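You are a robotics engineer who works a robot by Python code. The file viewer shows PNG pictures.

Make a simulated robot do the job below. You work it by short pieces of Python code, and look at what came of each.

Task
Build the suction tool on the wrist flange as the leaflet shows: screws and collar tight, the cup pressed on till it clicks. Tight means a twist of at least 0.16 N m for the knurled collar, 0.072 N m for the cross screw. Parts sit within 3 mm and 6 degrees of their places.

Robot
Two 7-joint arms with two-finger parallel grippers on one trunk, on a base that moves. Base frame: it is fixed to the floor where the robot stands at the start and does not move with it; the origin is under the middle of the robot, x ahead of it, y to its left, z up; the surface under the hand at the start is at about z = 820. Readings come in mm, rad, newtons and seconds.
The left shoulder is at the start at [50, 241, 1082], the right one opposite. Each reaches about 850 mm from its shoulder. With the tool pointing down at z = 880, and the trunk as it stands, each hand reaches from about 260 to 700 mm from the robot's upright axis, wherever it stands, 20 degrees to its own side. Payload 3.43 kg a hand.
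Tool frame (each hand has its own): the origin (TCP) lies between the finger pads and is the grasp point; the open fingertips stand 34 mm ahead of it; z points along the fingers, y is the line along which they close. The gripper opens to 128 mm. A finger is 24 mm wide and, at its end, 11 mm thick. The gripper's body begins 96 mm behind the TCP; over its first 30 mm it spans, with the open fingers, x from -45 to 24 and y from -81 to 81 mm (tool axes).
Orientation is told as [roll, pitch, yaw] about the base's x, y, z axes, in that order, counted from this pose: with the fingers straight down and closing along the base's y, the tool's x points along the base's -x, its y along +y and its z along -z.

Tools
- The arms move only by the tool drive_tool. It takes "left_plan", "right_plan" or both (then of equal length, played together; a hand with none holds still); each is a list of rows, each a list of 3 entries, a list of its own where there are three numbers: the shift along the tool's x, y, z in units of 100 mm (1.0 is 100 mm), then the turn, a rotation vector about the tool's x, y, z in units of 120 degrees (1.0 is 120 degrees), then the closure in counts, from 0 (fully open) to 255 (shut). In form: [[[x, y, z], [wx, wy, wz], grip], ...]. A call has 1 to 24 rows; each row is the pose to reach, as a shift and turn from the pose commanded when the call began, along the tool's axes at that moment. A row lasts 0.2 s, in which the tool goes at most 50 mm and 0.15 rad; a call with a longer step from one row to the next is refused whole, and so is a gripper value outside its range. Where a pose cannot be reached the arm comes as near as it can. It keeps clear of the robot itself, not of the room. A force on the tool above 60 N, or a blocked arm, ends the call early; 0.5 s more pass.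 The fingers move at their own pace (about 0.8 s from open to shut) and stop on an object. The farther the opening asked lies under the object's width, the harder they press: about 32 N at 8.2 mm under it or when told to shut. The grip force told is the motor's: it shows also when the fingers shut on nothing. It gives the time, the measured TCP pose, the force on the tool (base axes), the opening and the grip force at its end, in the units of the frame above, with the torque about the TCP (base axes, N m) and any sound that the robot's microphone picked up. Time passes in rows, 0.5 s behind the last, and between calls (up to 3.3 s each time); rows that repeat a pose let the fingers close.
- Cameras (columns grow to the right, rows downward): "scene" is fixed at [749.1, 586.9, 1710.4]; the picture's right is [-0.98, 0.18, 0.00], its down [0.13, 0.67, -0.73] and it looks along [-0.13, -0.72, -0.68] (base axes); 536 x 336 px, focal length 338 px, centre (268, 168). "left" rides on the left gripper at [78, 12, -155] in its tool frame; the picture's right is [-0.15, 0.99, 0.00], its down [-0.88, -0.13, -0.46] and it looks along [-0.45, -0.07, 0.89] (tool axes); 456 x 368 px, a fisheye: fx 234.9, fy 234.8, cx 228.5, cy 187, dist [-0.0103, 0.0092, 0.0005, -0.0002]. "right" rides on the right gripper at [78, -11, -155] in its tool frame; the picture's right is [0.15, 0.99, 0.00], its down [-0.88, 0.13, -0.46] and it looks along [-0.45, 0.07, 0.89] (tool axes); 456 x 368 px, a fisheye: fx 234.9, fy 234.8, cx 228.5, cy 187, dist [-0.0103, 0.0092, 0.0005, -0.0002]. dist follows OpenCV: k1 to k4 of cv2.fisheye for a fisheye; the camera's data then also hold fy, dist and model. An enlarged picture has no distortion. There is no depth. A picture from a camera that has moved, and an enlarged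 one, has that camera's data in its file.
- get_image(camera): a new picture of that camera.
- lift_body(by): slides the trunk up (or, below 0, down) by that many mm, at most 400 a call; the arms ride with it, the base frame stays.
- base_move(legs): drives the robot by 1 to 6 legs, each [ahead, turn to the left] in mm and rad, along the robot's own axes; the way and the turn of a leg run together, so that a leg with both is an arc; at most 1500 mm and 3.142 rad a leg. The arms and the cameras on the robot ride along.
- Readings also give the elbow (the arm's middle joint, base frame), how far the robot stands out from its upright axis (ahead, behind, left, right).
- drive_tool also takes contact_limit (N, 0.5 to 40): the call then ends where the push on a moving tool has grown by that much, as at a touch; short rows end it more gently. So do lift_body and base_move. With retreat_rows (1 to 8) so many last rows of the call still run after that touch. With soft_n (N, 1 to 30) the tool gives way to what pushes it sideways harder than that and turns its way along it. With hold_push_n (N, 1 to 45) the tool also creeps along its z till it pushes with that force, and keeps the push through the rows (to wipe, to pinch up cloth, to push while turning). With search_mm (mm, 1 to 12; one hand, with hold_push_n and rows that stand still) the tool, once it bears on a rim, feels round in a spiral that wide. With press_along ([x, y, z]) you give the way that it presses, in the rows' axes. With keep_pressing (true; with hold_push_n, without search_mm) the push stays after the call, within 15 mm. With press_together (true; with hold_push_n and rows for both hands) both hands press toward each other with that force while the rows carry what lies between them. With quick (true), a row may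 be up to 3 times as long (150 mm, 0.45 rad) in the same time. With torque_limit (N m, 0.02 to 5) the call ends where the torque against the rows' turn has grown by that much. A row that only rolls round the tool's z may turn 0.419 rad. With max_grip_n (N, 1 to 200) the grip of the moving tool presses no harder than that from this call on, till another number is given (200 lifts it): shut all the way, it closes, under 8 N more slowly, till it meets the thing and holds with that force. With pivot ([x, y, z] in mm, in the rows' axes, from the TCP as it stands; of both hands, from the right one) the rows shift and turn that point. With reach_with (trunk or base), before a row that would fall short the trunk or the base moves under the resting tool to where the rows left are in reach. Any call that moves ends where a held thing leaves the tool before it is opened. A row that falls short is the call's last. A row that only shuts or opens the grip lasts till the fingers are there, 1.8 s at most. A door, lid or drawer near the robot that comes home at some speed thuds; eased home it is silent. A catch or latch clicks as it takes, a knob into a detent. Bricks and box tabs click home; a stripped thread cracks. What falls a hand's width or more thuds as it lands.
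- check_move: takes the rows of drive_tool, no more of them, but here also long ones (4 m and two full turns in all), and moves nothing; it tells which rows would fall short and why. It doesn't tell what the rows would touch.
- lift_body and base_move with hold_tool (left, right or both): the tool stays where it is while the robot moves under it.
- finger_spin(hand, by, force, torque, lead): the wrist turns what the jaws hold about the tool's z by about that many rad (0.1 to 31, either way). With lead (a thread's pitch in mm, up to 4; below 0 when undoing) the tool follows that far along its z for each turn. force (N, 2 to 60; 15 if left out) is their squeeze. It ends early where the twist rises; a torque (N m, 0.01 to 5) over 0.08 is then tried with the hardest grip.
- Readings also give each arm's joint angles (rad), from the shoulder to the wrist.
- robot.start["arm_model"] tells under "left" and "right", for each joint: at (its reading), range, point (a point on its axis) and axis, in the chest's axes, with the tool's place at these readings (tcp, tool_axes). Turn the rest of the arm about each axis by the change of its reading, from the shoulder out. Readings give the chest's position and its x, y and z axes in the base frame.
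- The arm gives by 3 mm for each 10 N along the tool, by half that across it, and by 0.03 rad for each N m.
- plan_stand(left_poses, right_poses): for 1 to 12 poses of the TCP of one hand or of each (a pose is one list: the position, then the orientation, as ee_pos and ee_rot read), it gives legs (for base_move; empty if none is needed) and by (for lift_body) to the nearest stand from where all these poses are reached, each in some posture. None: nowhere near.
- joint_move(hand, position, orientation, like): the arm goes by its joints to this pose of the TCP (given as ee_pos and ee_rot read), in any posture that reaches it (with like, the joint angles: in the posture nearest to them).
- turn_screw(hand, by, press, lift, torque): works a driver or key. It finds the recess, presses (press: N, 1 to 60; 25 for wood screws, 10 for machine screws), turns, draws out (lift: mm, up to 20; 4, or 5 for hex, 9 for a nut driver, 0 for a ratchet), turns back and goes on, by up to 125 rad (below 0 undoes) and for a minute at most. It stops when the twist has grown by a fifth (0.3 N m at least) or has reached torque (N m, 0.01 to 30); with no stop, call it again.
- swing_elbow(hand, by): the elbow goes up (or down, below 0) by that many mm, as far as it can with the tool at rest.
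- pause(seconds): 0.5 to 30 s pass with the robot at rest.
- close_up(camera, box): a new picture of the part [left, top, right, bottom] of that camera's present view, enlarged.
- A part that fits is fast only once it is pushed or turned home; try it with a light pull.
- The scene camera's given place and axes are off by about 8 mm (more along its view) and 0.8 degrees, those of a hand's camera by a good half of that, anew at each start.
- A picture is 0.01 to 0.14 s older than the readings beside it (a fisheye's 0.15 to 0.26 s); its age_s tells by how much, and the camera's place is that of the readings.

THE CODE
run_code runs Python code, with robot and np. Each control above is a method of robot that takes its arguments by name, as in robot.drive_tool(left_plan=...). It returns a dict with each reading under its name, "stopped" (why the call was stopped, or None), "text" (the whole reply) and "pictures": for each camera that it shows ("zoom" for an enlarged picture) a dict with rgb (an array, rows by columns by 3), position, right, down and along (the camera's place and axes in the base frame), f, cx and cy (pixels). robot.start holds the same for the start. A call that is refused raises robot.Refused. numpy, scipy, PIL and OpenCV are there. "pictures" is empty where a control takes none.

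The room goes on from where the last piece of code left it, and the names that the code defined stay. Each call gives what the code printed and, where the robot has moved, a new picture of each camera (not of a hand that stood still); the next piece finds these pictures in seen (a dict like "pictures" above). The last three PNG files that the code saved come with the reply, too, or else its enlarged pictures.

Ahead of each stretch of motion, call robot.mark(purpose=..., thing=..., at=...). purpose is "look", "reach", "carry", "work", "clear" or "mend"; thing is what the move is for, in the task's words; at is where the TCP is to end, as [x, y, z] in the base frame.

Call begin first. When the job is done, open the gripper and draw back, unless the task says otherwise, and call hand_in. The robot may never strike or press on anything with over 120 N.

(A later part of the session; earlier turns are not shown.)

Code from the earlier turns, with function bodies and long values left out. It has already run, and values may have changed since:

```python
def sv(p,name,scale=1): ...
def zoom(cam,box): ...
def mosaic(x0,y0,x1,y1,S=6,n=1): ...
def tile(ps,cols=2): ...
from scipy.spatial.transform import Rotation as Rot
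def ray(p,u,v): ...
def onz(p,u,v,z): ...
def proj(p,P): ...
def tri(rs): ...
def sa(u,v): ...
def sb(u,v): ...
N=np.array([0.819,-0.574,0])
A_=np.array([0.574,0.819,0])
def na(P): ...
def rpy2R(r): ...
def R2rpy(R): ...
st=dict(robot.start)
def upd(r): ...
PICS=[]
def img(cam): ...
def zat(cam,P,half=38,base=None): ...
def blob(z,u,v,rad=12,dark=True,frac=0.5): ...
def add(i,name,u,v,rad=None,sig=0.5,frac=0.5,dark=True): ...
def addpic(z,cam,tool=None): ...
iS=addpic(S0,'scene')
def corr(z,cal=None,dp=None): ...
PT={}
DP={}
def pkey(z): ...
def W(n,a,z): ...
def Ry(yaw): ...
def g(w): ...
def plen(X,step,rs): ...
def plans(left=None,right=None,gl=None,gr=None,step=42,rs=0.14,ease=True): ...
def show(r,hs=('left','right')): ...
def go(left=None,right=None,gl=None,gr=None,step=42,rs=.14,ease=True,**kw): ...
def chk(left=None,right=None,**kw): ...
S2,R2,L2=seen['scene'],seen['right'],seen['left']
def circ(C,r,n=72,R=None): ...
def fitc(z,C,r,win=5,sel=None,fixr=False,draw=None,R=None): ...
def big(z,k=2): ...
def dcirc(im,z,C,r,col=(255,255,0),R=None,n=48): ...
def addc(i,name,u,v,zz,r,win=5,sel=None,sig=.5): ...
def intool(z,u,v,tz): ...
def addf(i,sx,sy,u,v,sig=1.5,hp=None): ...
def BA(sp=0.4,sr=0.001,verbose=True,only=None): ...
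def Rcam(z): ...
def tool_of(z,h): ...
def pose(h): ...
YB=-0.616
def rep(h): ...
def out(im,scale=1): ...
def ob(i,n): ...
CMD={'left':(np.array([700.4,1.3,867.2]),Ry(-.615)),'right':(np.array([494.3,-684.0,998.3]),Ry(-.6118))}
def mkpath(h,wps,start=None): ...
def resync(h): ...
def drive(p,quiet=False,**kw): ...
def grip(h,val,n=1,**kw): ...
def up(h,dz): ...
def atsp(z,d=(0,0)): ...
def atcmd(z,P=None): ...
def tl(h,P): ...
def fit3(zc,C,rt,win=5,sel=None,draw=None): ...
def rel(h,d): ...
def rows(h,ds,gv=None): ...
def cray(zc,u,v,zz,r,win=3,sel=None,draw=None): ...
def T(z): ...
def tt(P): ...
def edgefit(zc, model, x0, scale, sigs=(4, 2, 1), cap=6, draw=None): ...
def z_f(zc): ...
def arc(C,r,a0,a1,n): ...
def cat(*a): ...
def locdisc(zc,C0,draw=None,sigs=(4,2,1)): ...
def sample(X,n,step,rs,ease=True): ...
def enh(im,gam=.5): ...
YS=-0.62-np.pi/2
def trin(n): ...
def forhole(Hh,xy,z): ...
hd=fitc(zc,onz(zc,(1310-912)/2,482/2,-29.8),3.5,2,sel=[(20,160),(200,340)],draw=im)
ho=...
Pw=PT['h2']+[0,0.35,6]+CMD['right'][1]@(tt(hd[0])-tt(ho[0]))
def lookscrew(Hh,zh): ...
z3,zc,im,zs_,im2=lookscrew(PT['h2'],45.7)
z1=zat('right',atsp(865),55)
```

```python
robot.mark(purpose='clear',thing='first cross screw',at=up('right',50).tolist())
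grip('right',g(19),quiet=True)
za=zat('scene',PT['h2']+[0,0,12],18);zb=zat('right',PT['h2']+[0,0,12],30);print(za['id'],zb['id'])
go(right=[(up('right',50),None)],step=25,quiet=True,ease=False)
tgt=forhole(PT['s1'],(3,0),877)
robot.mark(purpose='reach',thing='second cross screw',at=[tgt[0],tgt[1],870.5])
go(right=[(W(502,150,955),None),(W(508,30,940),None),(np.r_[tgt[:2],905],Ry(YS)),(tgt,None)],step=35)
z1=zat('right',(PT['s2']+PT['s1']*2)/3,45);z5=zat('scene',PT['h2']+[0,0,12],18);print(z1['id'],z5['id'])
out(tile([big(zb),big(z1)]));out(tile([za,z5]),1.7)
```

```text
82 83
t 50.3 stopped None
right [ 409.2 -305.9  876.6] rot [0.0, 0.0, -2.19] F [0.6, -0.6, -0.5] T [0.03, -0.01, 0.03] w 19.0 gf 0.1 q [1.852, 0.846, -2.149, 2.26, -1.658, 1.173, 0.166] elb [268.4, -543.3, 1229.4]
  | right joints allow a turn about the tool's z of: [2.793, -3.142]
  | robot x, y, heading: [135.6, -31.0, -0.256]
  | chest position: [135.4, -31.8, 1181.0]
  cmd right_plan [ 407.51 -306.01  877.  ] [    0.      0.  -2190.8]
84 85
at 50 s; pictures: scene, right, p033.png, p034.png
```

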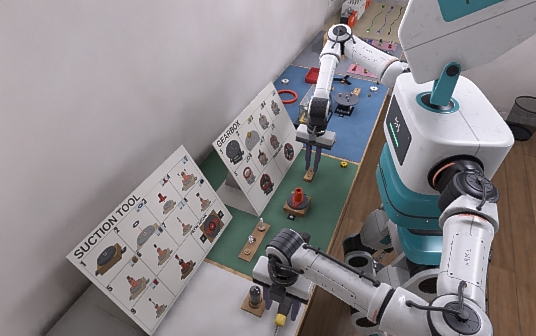

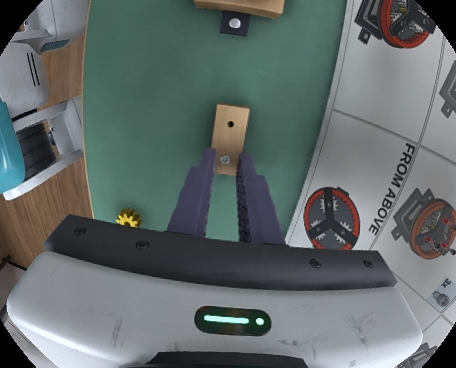

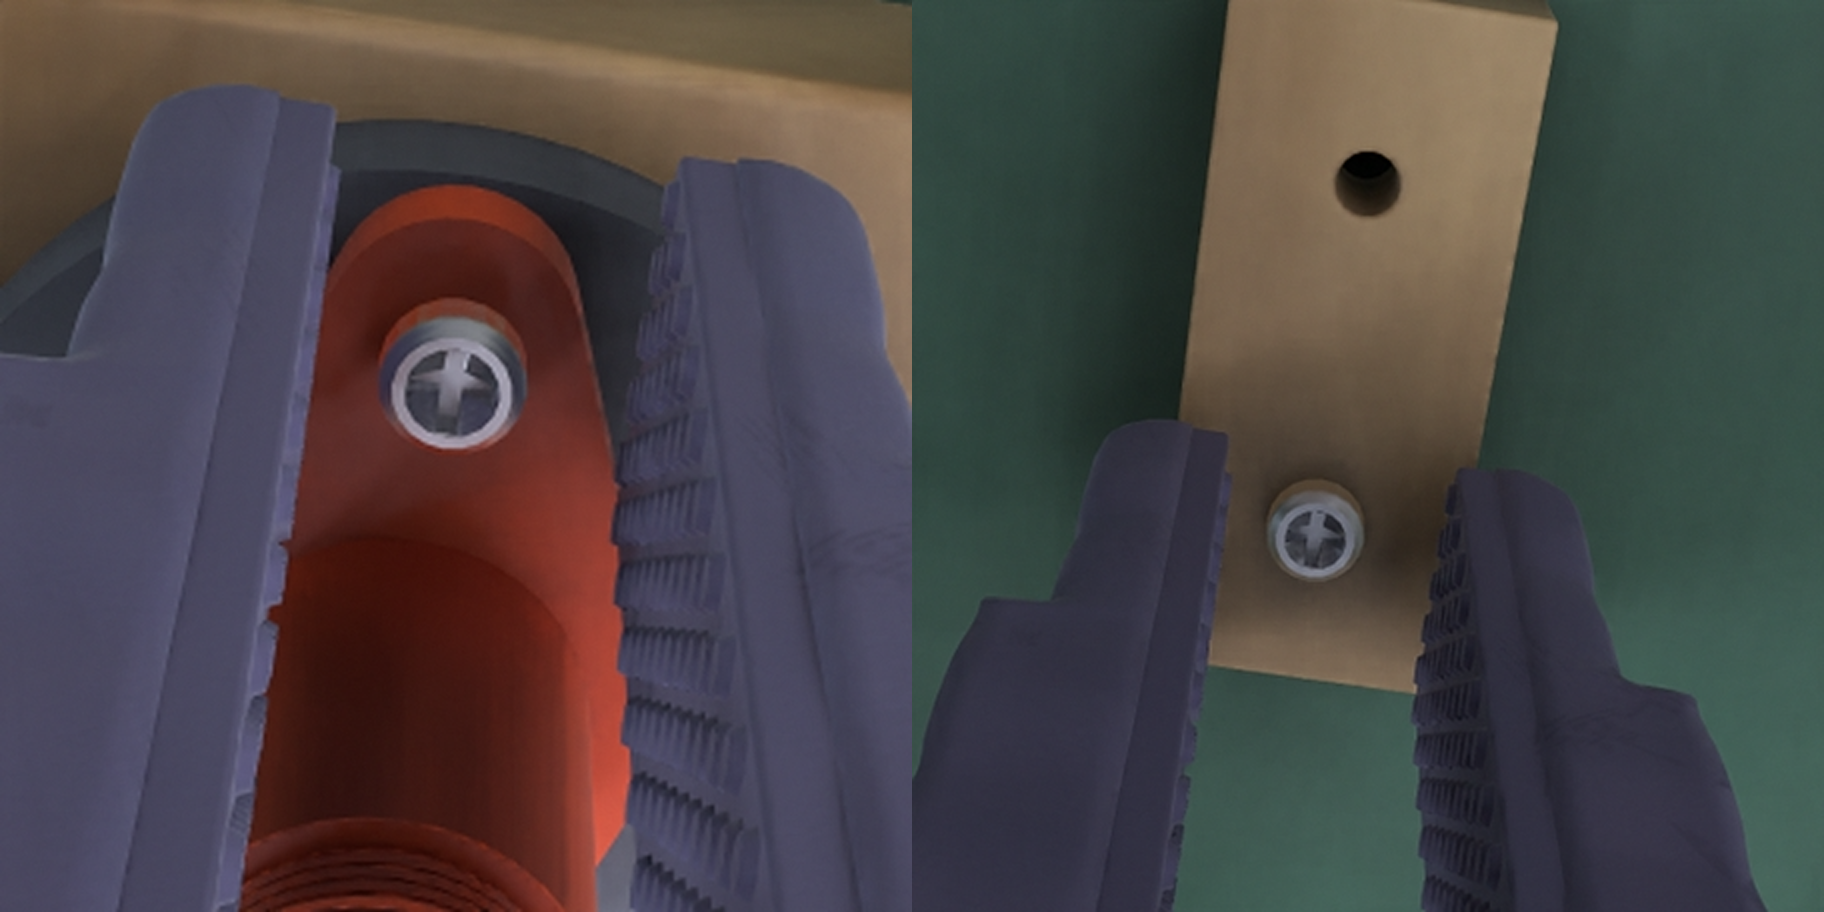

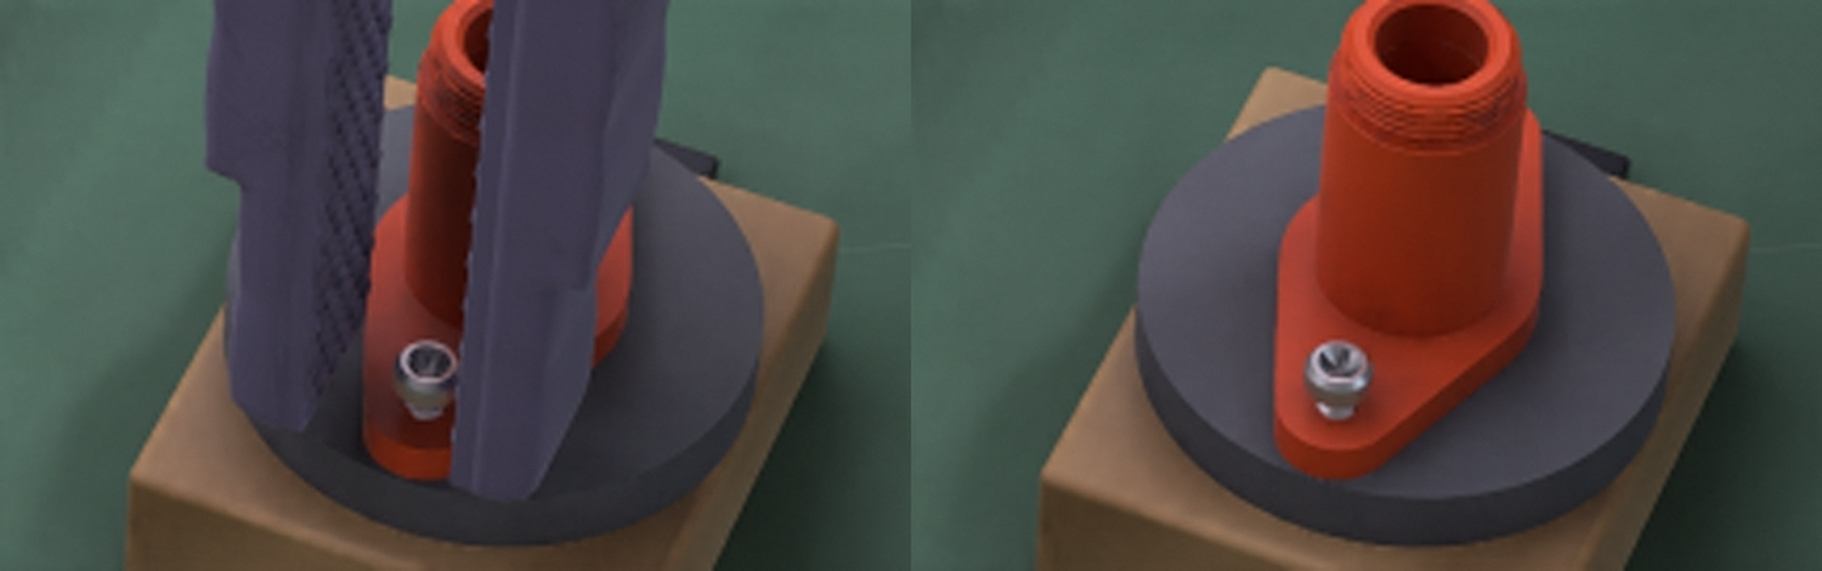

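```python
zc=T(PICS[84])
for zb_ in(39.5,40.5,41.5):
    ho=fitc(zc,onz(zc,(1368-912)/2,183/2,-zb_),2.9,2);hd=fitc(zc,onz(zc,(1315-912)/2,540/2,-zb_+4.4),2.87,1.5)
    print(zb_,tt(ho[0]),tt(hd[0]),ho[1],hd[1],np.linalg.norm((ho[0]-hd[0])[:2]))
hd=tt(fitc(zc,onz(zc,(1315-912)/2,540/2,-36.3),2.87,1.5)[0]);dx,dy=hd[0]-2.5,hd[1]-.1;print(dx,dy)
drive(rows('right',[[dx,dy,2.5],[dx,dy,4.5]]+[[dx,dy,z_] for z_ in np.arange(5,8.1,.5)]+[[dx,dy,7.4]]),contact_limit=2,retreat_rows=1)
z1=zat('right',(PT['s2']+PT['s1']*2)/3,45);z4=zat('scene',PT['s1']+[0,0,5],20);out(tile([big(z1),big(z4)]))
```

```text
39.5 [34.45 -1.32 39.5 ] [ 2.47 -1.28 35.1 ] 2.859901791163609 2.8603170526378365 31.979656295200964
40.5 [34.24 -1.28 40.5 ] [ 2.1  -1.24 36.1 ] 2.8738239156895675 2.8727029262937185 32.14049083889153
41.5 [34.03 -1.24 41.5 ] [ 1.71 -1.2  37.1 ] 2.8879936060022624 2.8890835465628175 32.31030379529842
-0.4789698162585112 -1.3331091523829026
t 53.0 stopped None
right [ 408.9 -305.8  869.6] rot [0.0, 0.0, -2.19] F [-0.7, -0.5, 0.5] T [0.01, 0.03, 0.01] w 19.0 gf 0.1 q [1.836, 0.841, -2.154, 2.257, -1.679, 1.164, 0.175] elb [272.5, -544.8, 1228.6]
  | right joints allow a turn about the tool's z of: [2.793, -3.142]
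  | a touch in row 9; it went on from row 10
  | robot x, y, heading: [135.6, -31.0, -0.256]
  | chest position: [135.4, -31.7, 1181.0]
  cmd right_plan [ 406.15 -305.63  869.6 ] [    0.      0.  -2190.8]
at 53 s; pictures: scene, right, p035.png
```

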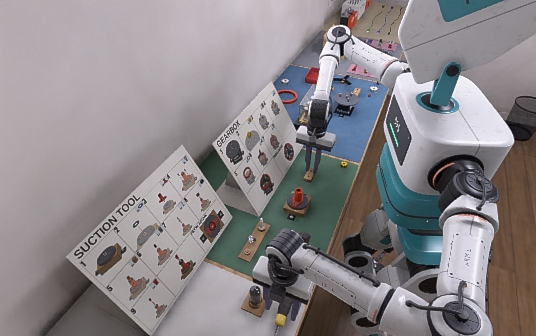

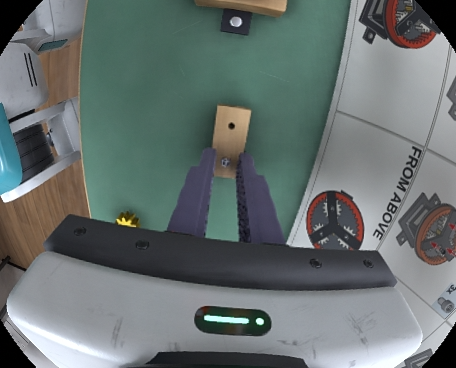

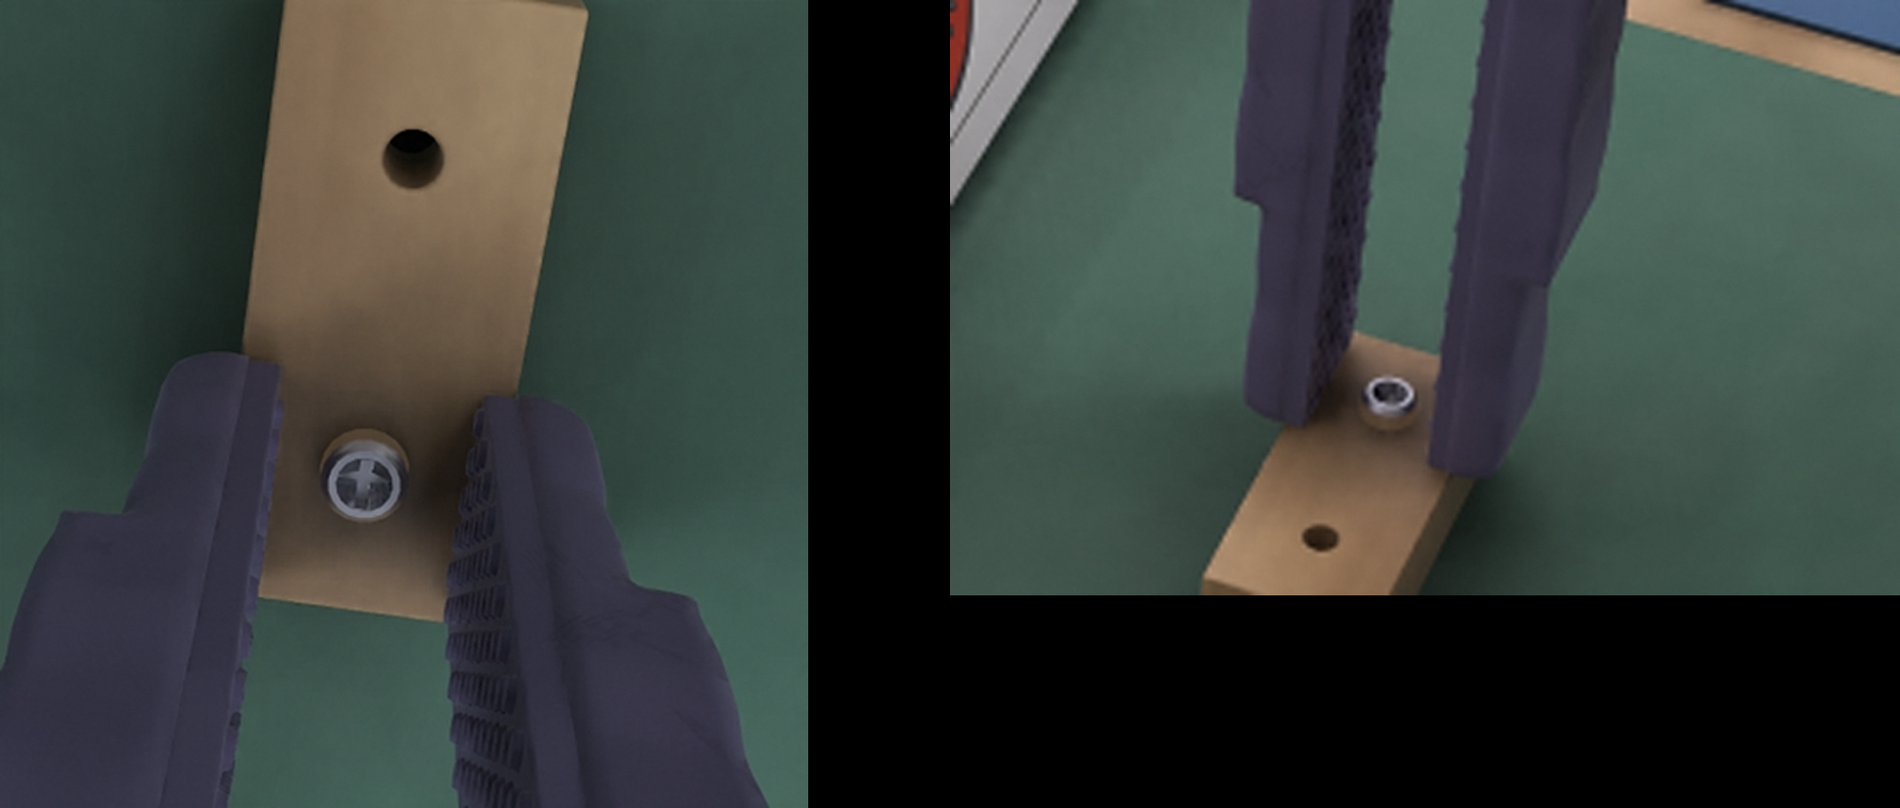

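```python
grip('right',255,max_grip_n=15)
if 6<st['right_gripper_width']<11:
    tgt=forhole(PT['h1'],(2.6,0.1),911)-0.7*A_
    robot.mark(purpose='carry',thing='second cross screw',at=[tgt[0],tgt[1],898])
    go(right=[(up('right',18),None)],step=9,ease=False,quiet=True)
    go(right=[(W(507,20,912),None),(W(502,100,918),None),(tgt,None)],step=24)
    z1=zat('right',atsp(865),55);z3=zat('right',PT['h1']+[0,0,15],30);z2=zat('scene',PT['h1']+[0,0,15],18);print(z1['id'],z3['id'],z2['id'])
    zc=T(z1);im=big(z1);D,e=locdisc(zc,tt([30,0,56.5]),im);print('disc',tt(D),e)
    out(tile([im,enh(big(z3),.7)]));out(z2,2)
```

```text
t 54.2 stopped None
right [ 408.9 -305.8  869.6] rot [0.0, 0.0, -2.19] F [-0.3, 0.1, 0.6] T [0.0, -0.01, 0.02] w 8.4 gf 24.1 q [1.836, 0.841, -2.154, 2.257, -1.677, 1.164, 0.175] elb [272.5, -544.8, 1228.6]
  | right joints allow a turn about the tool's z of: [2.793, -3.142]
  | robot x, y, heading: [135.6, -31.0, -0.256]
  | chest position: [135.4, -31.7, 1181.0]
  cmd right_plan [ 406.15 -305.63  869.6 ] [    0.      0.  -2190.8]
t 57.3 stopped None
right [ 487.6 -178.6  912. ] rot [0.0, 0.0, -2.191] F [-0.1, 0.3, 0.5] T [0.0, -0.01, 0.02] w 8.4 gf 24.1 q [1.817, 0.363, -1.939, 1.929, -1.445, 1.232, 0.291] elb [381.3, -439.2, 1245.5]
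  | right joints allow a turn about the tool's z of: [3.142, -3.316]
  | robot x, y, heading: [135.6, -31.0, -0.256]
  | chest position: [135.8, -30.9, 1180.3]
  cmd right_plan [ 485.83 -178.7   911.  ] [    0.      0.  -2190.8]
88 89 90
disc [29.53 -1.02 56.25] 3.234256318613191
at 57 s; pictures: scene, right, p036.png, p037.png
```

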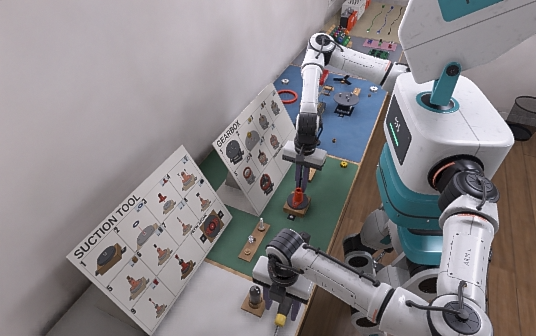

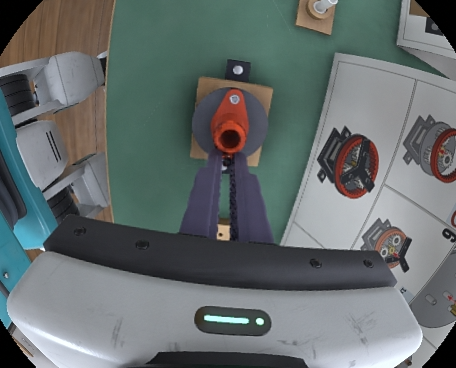

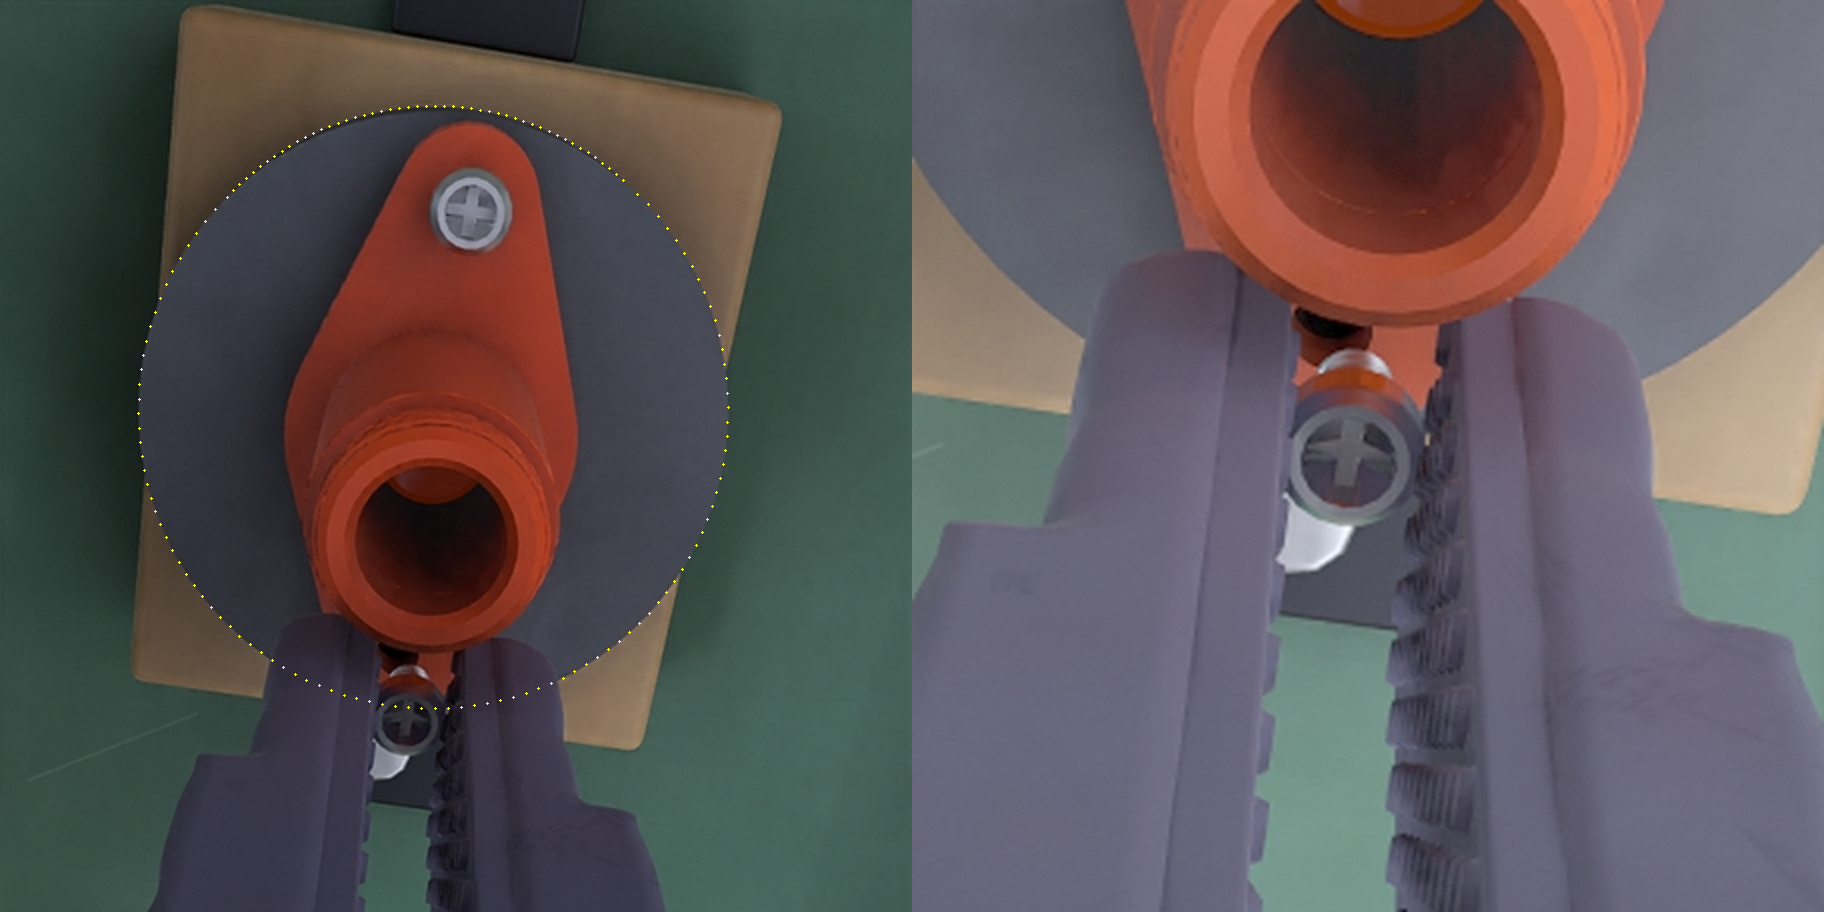

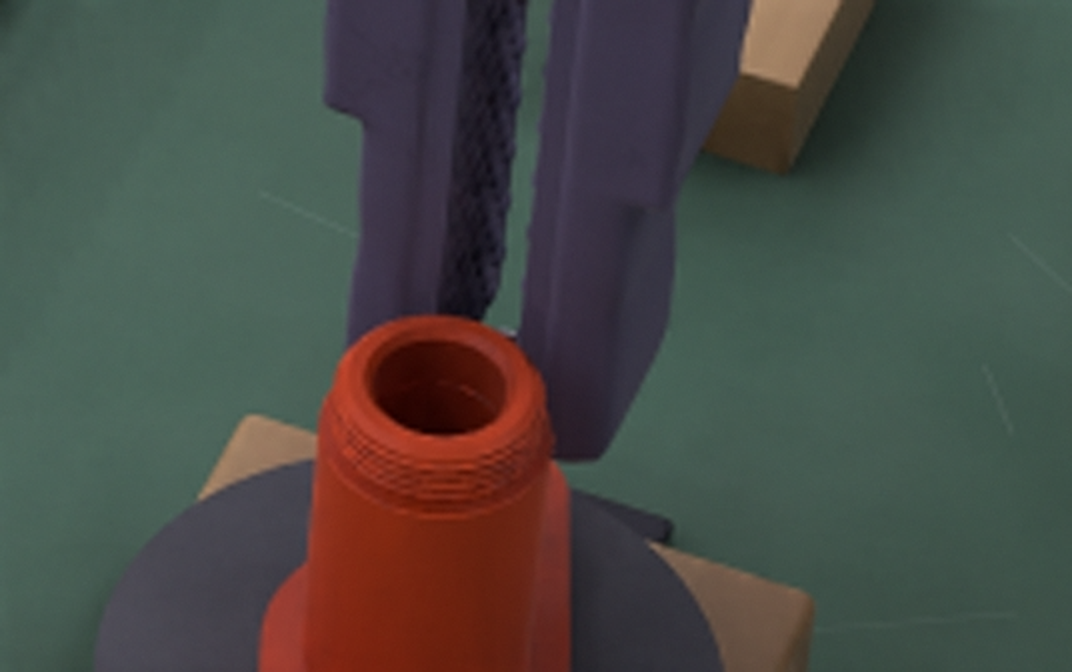

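```python
zc=T(PICS[89]);im=enh(big(PICS[89],4),.7)
hd=fitc(zc,onz(zc,(1350-912)/2,463/2,-29.6),3.6,1.5,sel=[(20,160),(200,340)],draw=im);print('head',tt(hd[0]),hd[1:])
ho=fitc(zc,tt([2.8,-1.2,50.4]),2.72,3,sel=[(0,40),(95,190)],fixr=True,draw=im);print('hole',tt(ho[0]),ho[1:])
tp=fitc(zc,hd[0]-[0,0,14],2.3,3,sel=[(215,335)],fixr=True,draw=im);print('tip',tt(tp[0]),tp[1:])
zc2=T(PICS[88]);print('tube top',tt(fitc(zc2,tt([29.8,-1,7.8]),7.48,3)[0]),'first screw',tt(fitc(zc2,onz(zc2,235.5,106,-43),2.87,1.5)[0]))
d=tt(ho[0])-tt(tp[0]);print(d);im0=im[500:1200,520:1220]
if np.hypot(*d[:2])<2.2:
    go(right=[(rel('right',[d[0],d[1],5.6]),None)],step=4)
    z3,zc,im,zs_,im2=lookscrew(PT['h1'],45)
    dcirc(im,zc,np.r_[tp[0][:2],-44.8],2.72,(0,255,255),n=24)
    out(tile([im0,im[500:1200,550:1250]]))
    z1=zat('right',atsp(865),55);print('disc',tt(locdisc(T(z1),tt([29.5-d[0],0,50.6]))[0]))
```

```text
head [ 1.85 -0.02 29.6 ] (np.float64(3.6750587669841197), np.float64(0.015295060337854244))
hole [ 2.65 -1.45 50.4 ] (2.72, np.float64(0.4915202388195589))
tip [ 1.79  0.18 43.6 ] (2.3, np.float64(0.244642989345397))
tube top [29.66 -1.47  7.8 ] first screw [56.51 -1.11 43.  ]
[ 0.86 -1.64  6.8 ]
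t 58.2 stopped None
right [ 486.5 -177.9  905.8] rot [0.0, 0.0, -2.19] F [0.5, 0.0, -1.3] T [-0.03, 0.0, 0.01] w 8.4 gf 24.4 q [1.805, 0.356, -1.948, 1.93, -1.459, 1.222, 0.3] elb [377.2, -439.6, 1239.3]
  | right joints allow a turn about the tool's z of: [3.142, -3.316]
  | robot x, y, heading: [135.6, -31.0, -0.256]
  | chest position: [135.8, -30.9, 1180.3]
  cmd right_plan [ 485.   -177.05  905.4 ] [    0.      0.  -2190.8]
disc [28.94  0.49 50.47]
at 58 s; pictures: scene, right, p038.png
```

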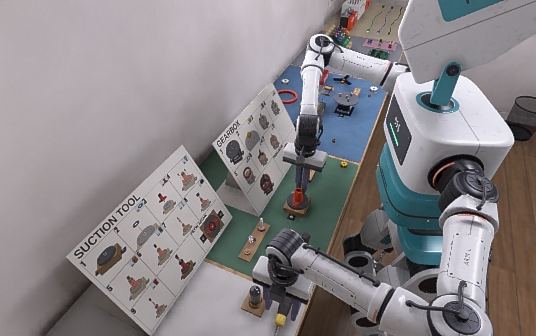

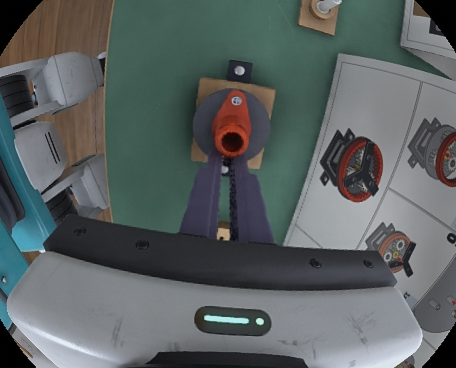

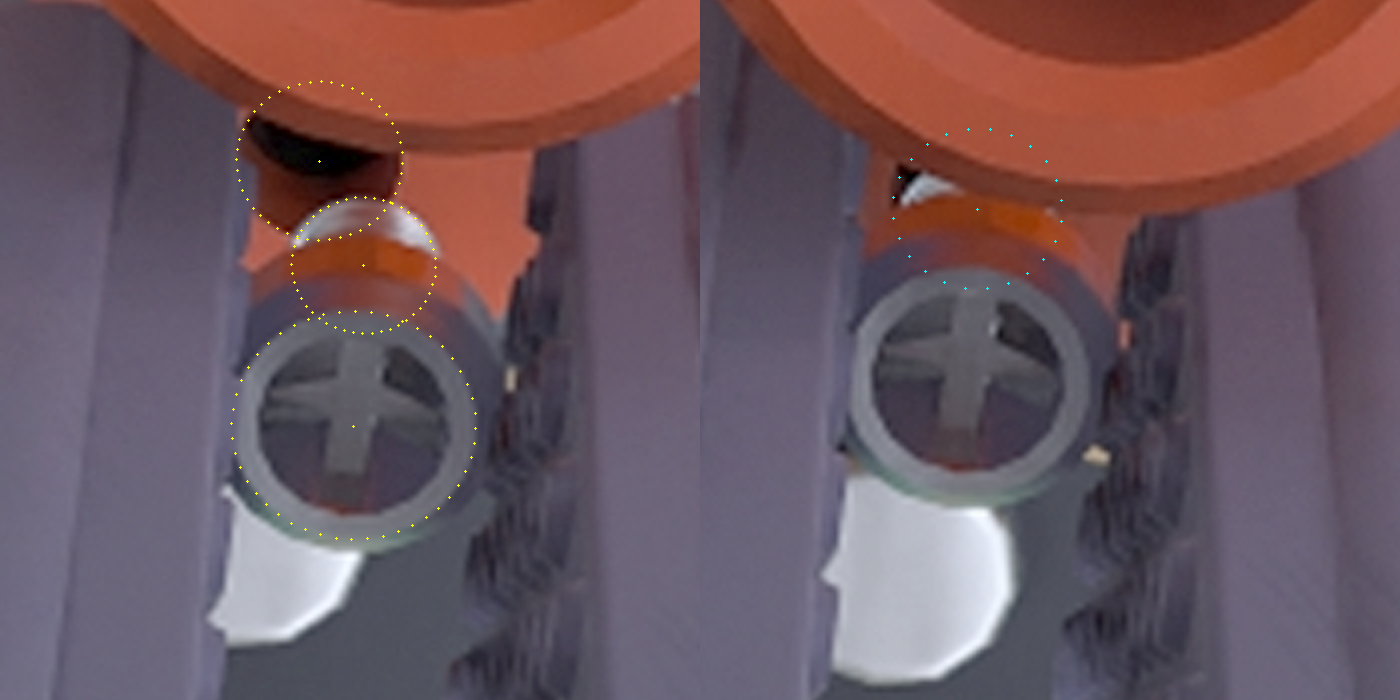

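```python
drive(rows('right',[[.15,-.1,z_] for z_ in (.8,2,3.2,4.4,5.6,6.6,7.4,8.1,8.7,9.3,9.8)]),contact_limit=2.5)
z1=zat('right',atsp(865),55);print('disc',tt(locdisc(T(z1),tt([28.8,0.5,42]))[0]));out(z1,2)
for n in('dhole','droot','dband','dtip'): print(n,na(PT[n]))
c51=corr(PICS[51],None,DP[pkey(PICS[51])])
for l,r_ in(((249,175),(476,135)),((264,256),(487,202)),((300,400),(520,375)),((330,500),(540,480)),((365,590),(544,560)),((399,658),(545,624)),((409,735),(569,715))):
    a,b=na(onz(c51,l[0]/2,l[1]/2,838)),na(onz(c51,r_[0]/2,r_[1]/2,838));print((a+b)/2,a[0]-b[0])
print('end',na(onz(c51,355/2,96/2,838)))
print('tube',na(onz(corr(dict(L2,cam='left')),345,62,900)),na(tri([ray(corr(PICS[iS]),*sa(299,831)),ray(corr(dict(L2,cam='left')),349,62)])[0]))
```

```text
t 60.9 stopped stopped in row 11 (right hand): the force on the tool changed by as much as was asked; the commanded pose now lies on the row's line, as far along as the tool got
right [ 487.  -176.9  898. ] rot [0.0, 0.0, -2.19] F [0.2, -0.4, 0.6] T [-0.02, 0.02, 0.02] w 8.4 gf 23.8 q [1.789, 0.353, -1.958, 1.925, -1.478, 1.211, 0.304] elb [380.6, -437.6, 1234.9]
  | right joints allow a turn about the tool's z of: [3.142, -3.316]
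  | robot x, y, heading: [135.6, -31.0, -0.256]
  | chest position: [135.8, -31.0, 1180.3]
  | stopped in row 11 (right hand): the force on the tool changed by as much as was asked; the commanded pose now lies on the row's line, as far along as the tool got
  cmd right_plan [ 486.65 -177.48  897.68] [    1.65    -0.56 -2193.31]
disc [29.18 -0.09 41.87]
dhole [405.53 478.05 853.  ]
droot [402.35 568.61 838.33]
dband [396.19 642.21 845.11]
dtip [395.87 663.53 834.26]
[408.09 471.19 838.  ] 32.2737399412062
[408.   480.78 838.  ] 32.65858025632366
[406.69 502.74 838.  ] 32.92316115610504
[405.41 518.05 838.  ] 32.23095382325005
[404.51 531.41 838.  ] 28.45802077138393
[403.39 542.29 838.  ] 23.888100915175528
[402.73 556.64 838.  ] 26.401445198947783
end [407.71 463.87 838.  ]
tube [484.04 528.19 900.  ] [484.16 531.8  901.81]
at 61 s; pictures: scene, right, p039.png
```

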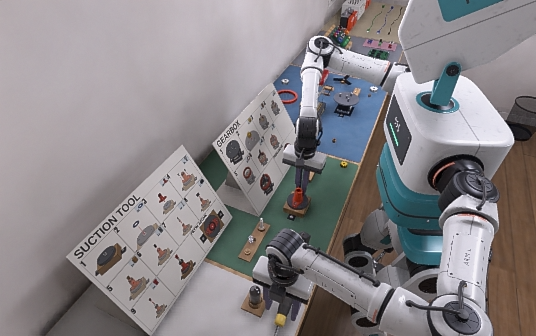

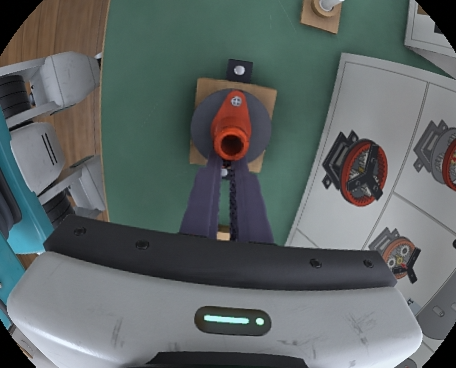

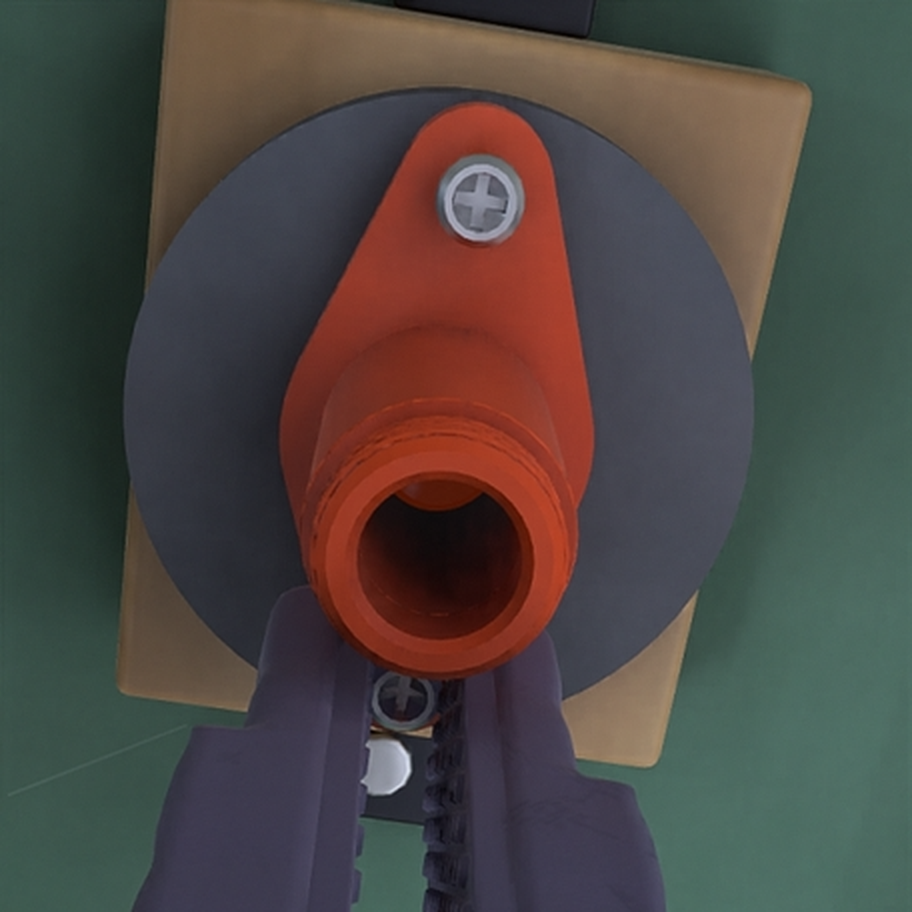

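```python
Zv=np.array([0,0,1.]);N=N/np.linalg.norm(N);A_=A_/np.linalg.norm(A_)
RH=np.array([Zv,-N,-A_]).T
HO=W(410,260,970)
chk(left=[(W(403,540,960),Ry(1.02)),(HO+21*A_,RH)],right=[(up('right',60),None),(W(430,225,1100),Ry(YB)),(HO+[0,0,135],None),(HO+[0,0,63],None)])
robot.mark(purpose='clear',thing='second cross screw',at=up('right',60).tolist())
grip('right',g(19),quiet=True)
DG=W(403.3,547,859.5);YD=1.022
robot.mark(purpose='reach',thing='screwdriver',at=DG.tolist())
go(left=[(DG+[0,0,30],Ry(YD)),(DG,None)],right=[(up('right',60),None)],step=20,gl=g(50))
z1=zat('left',W(403,540,838),70);z2=zat('right',atsp(865),45);z3=zat('scene',W(403,545,838),40);print(z1['id'],z2['id'],z3['id']);out(tile([big(z1),big(z2)]));out(z3,1.5)
```

```text
18 rows: every row is in reach
t 62.6 stopped None
left [642.5 216.3 859.4] rot [0.003, 0.003, 1.026] F [-0.1, -0.5, -0.2] T [0.0, 0.0, 0.0] w 50.0 gf 0.0 q [1.545, 1.199, -1.812, 1.812, 1.501, -1.319, 1.909] elb [444.7, 427.9, 1171.5]
right [ 487.8 -176.1  957.8] rot [0.0, 0.0, -2.19] F [0.6, 0.2, -0.3] T [0.01, 0.0, -0.01] w 19.1 gf 0.0 q [1.885, 0.382, -1.862, 1.936, -1.353, 1.314, 0.271] elb [369.3, -443.2, 1266.8]
  | left joints allow a turn about the tool's z of: [4.887, -1.047]
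  | right joints allow a turn about the tool's z of: [3.316, -3.316]
  | robot x, y, heading: [135.6, -31.0, -0.256]
  | chest position: [135.8, -30.9, 1180.3]
  cmd left_plan [644.2  216.47 859.5 ] [   0.    0. 1022.]
  cmd right_plan [ 486.65 -177.48  957.68] [    1.65    -0.56 -2193.31]
95 96 97
at 63 s; pictures: scene, right, left, p040.png, p041.png
```

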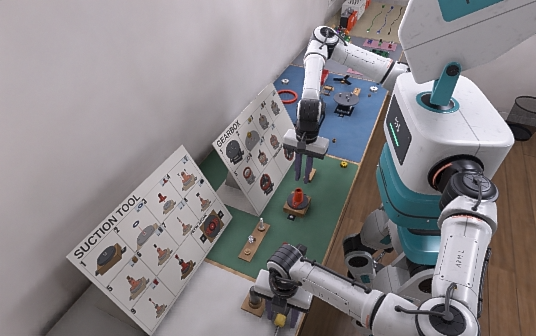

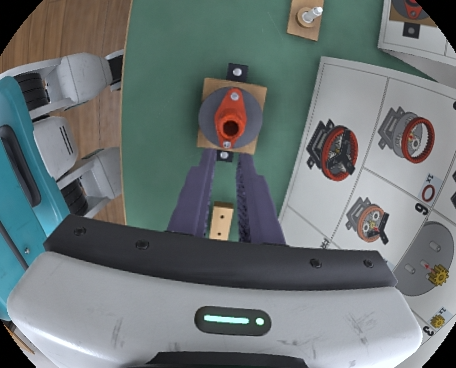

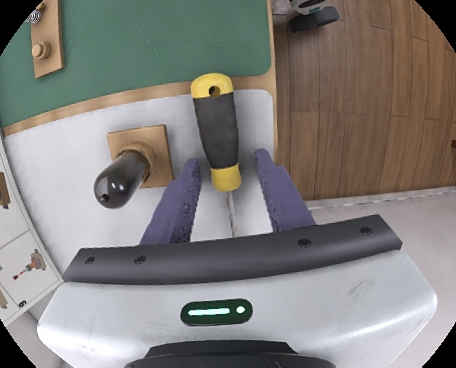

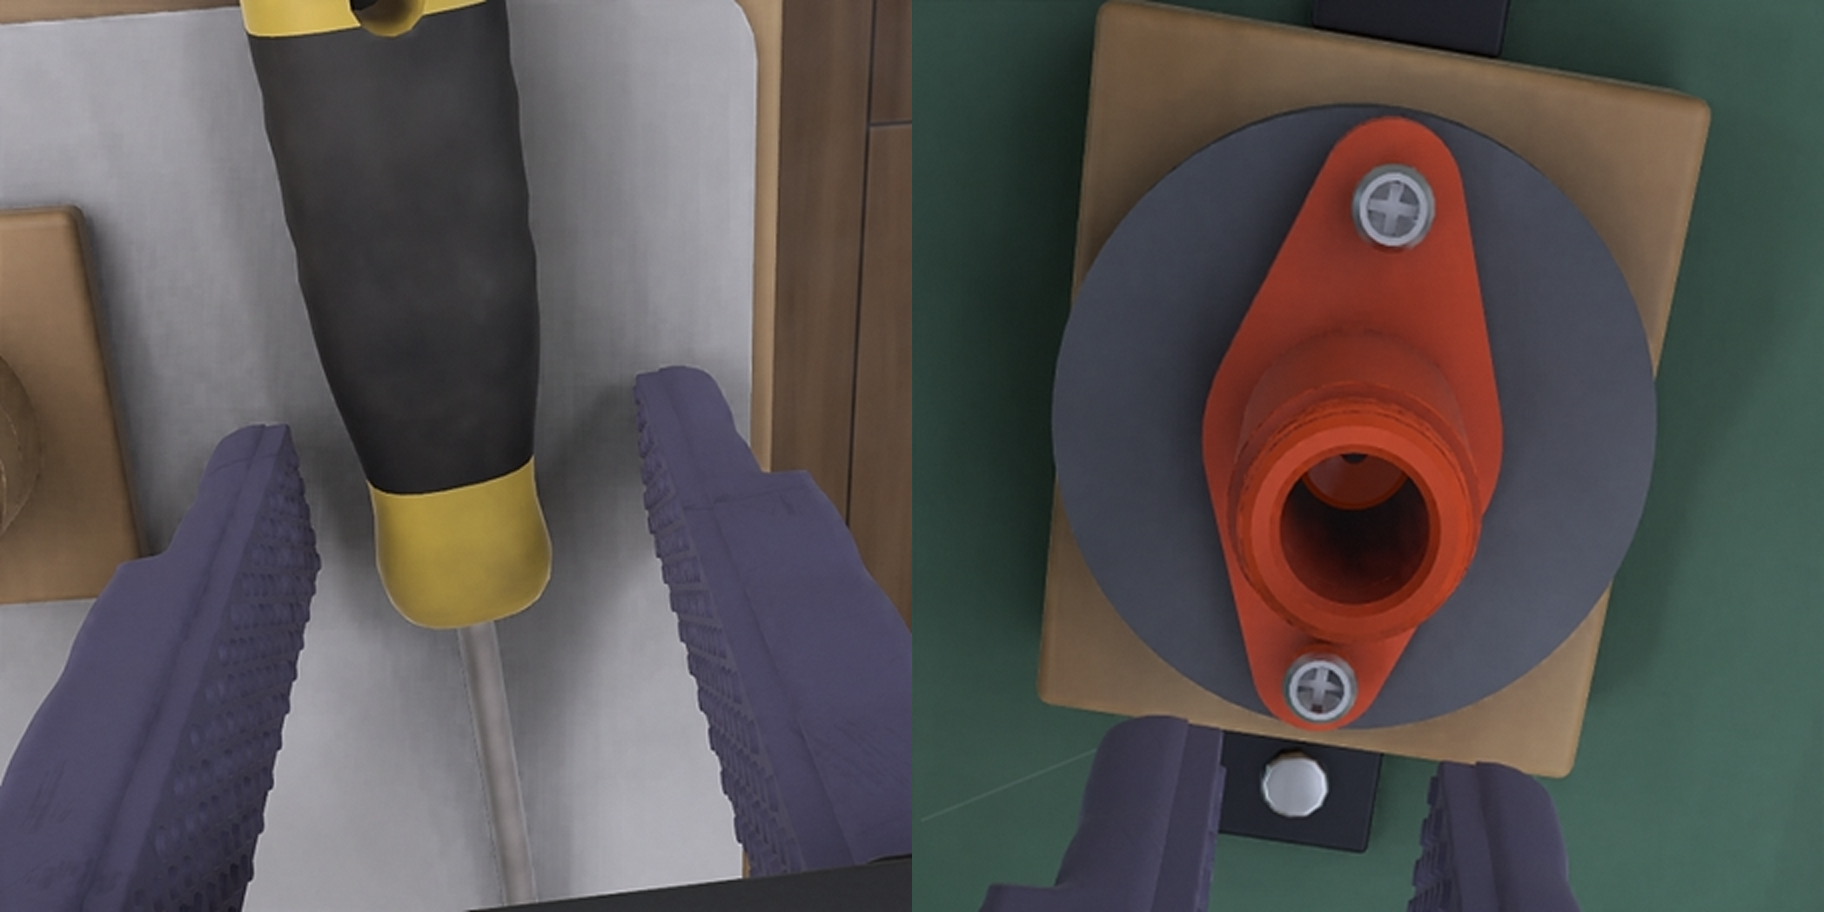

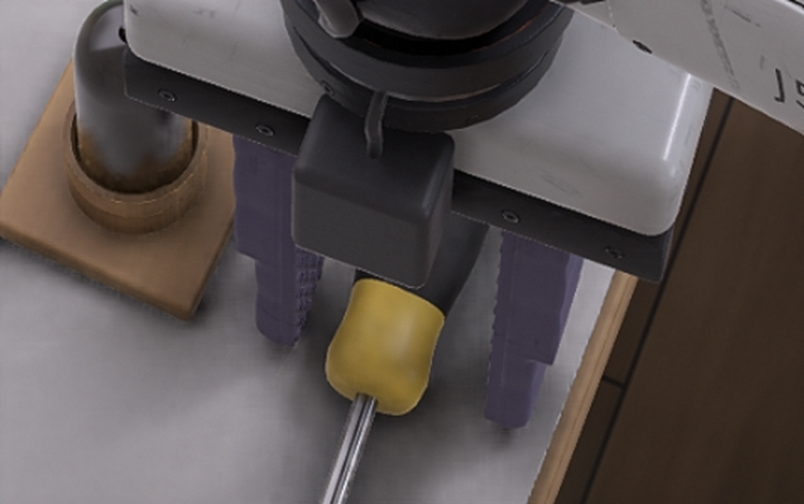

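```python
DGtrue=rep('left')
grip('left',255,max_grip_n=200)
if 22<st['left_gripper_width']<32:
    robot.mark(purpose='carry',thing='screwdriver (hand it upright to the right hand)',at=(HO+21*A_).tolist())
    go(left=[(up('left',60),None)],step=22,ease=False,quiet=True)
    Rmid=Ry(1.0)@Rot.from_rotvec(Rot.from_matrix(Ry(1.0).T@RH).as_rotvec()*.25).as_matrix()
    go(left=[(W(404,490,975),Rmid),(HO+21*A_,RH)],right=[(W(470,170,1070),Ry(-1.6)),(W(430,225,1105),Ry(-.9)),(HO+[0,0,132],Ry(YB))],gr=g(56))
    za=zat('left',HO+[0,0,70],70);zb=zat('left',HO+[0,0,-20],60);zc_=zat('right',HO,60);zd_=zat('scene',HO,60);print(za['id'],zb['id'],zc_['id'],zd_['id'])
    out(tile([big(za),big(zb)]));out(zc_,2);out(zd_,2)
```

```text
left true [642.86 217.35 860.05] [   3.29    2.77 1024.1 ]
t 63.4 stopped None
left [642.8 216.1 859.6] rot [0.003, 0.001, 1.026] F [0.4, -0.4, -0.2] T [0.0, 0.01, -0.03] w 27.6 gf 32.1 q [1.545, 1.199, -1.812, 1.813, 1.501, -1.318, 1.909] elb [444.7, 427.9, 1171.5]
  | left joints allow a turn about the tool's z of: [4.887, -1.047]
  | robot x, y, heading: [135.6, -31.0, -0.256]
  | chest position: [135.8, -31.0, 1180.3]
  cmd left_plan [644.2  216.47 859.5 ] [   0.    0. 1022.]
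t 67.6 stopped None
left [494.6  -5.9 969.4] rot [-2.937, 1.564, -1.975] F [-0.6, -0.7, -0.9] T [0.03, -0.02, 0.0] w 27.5 gf 32.2 q [0.86, 1.028, -1.312, 1.67, 2.847, -1.279, 1.237] elb [446.1, 403.4, 1070.9]
right [ 485.1  -20.7 1103.3] rot [-0.004, -0.001, -0.616] F [0.4, 0.3, -1.1] T [-0.02, 0.0, -0.02] w 56.1 gf 0.0 q [1.967, -0.073, -1.457, 1.506, -1.178, 1.676, -1.162] elb [404.5, -309.1, 1301.2]
  | left joints allow a turn about the tool's z of: [4.887, -1.745]
  | right joints allow a turn about the tool's z of: [4.712, -1.92]
  | robot x, y, heading: [135.6, -31.0, -0.256]
  | chest position: [135.9, -30.8, 1180.1]
code12:48: UserWarning: Gimbal lock detected. Setting third angle to zero since it is not possible to uniquely determine all angles.
  def go(left=None,right=None,gl=None,gr=None,step=42,rs=.14,ease=True,**kw): return drive(plans(left,right,gl,gr,step,rs,ease),**kw)
  cmd left_plan [497.03  -5.2  970.  ] [-959.5 1570.8    0. ]
  cmd right_plan [ 484.97  -22.4  1102.  ] [   0.    0. -616.]
98 99 100 101
at 68 s; pictures: scene, right, left, p042.png, p043.png, p044.png
```

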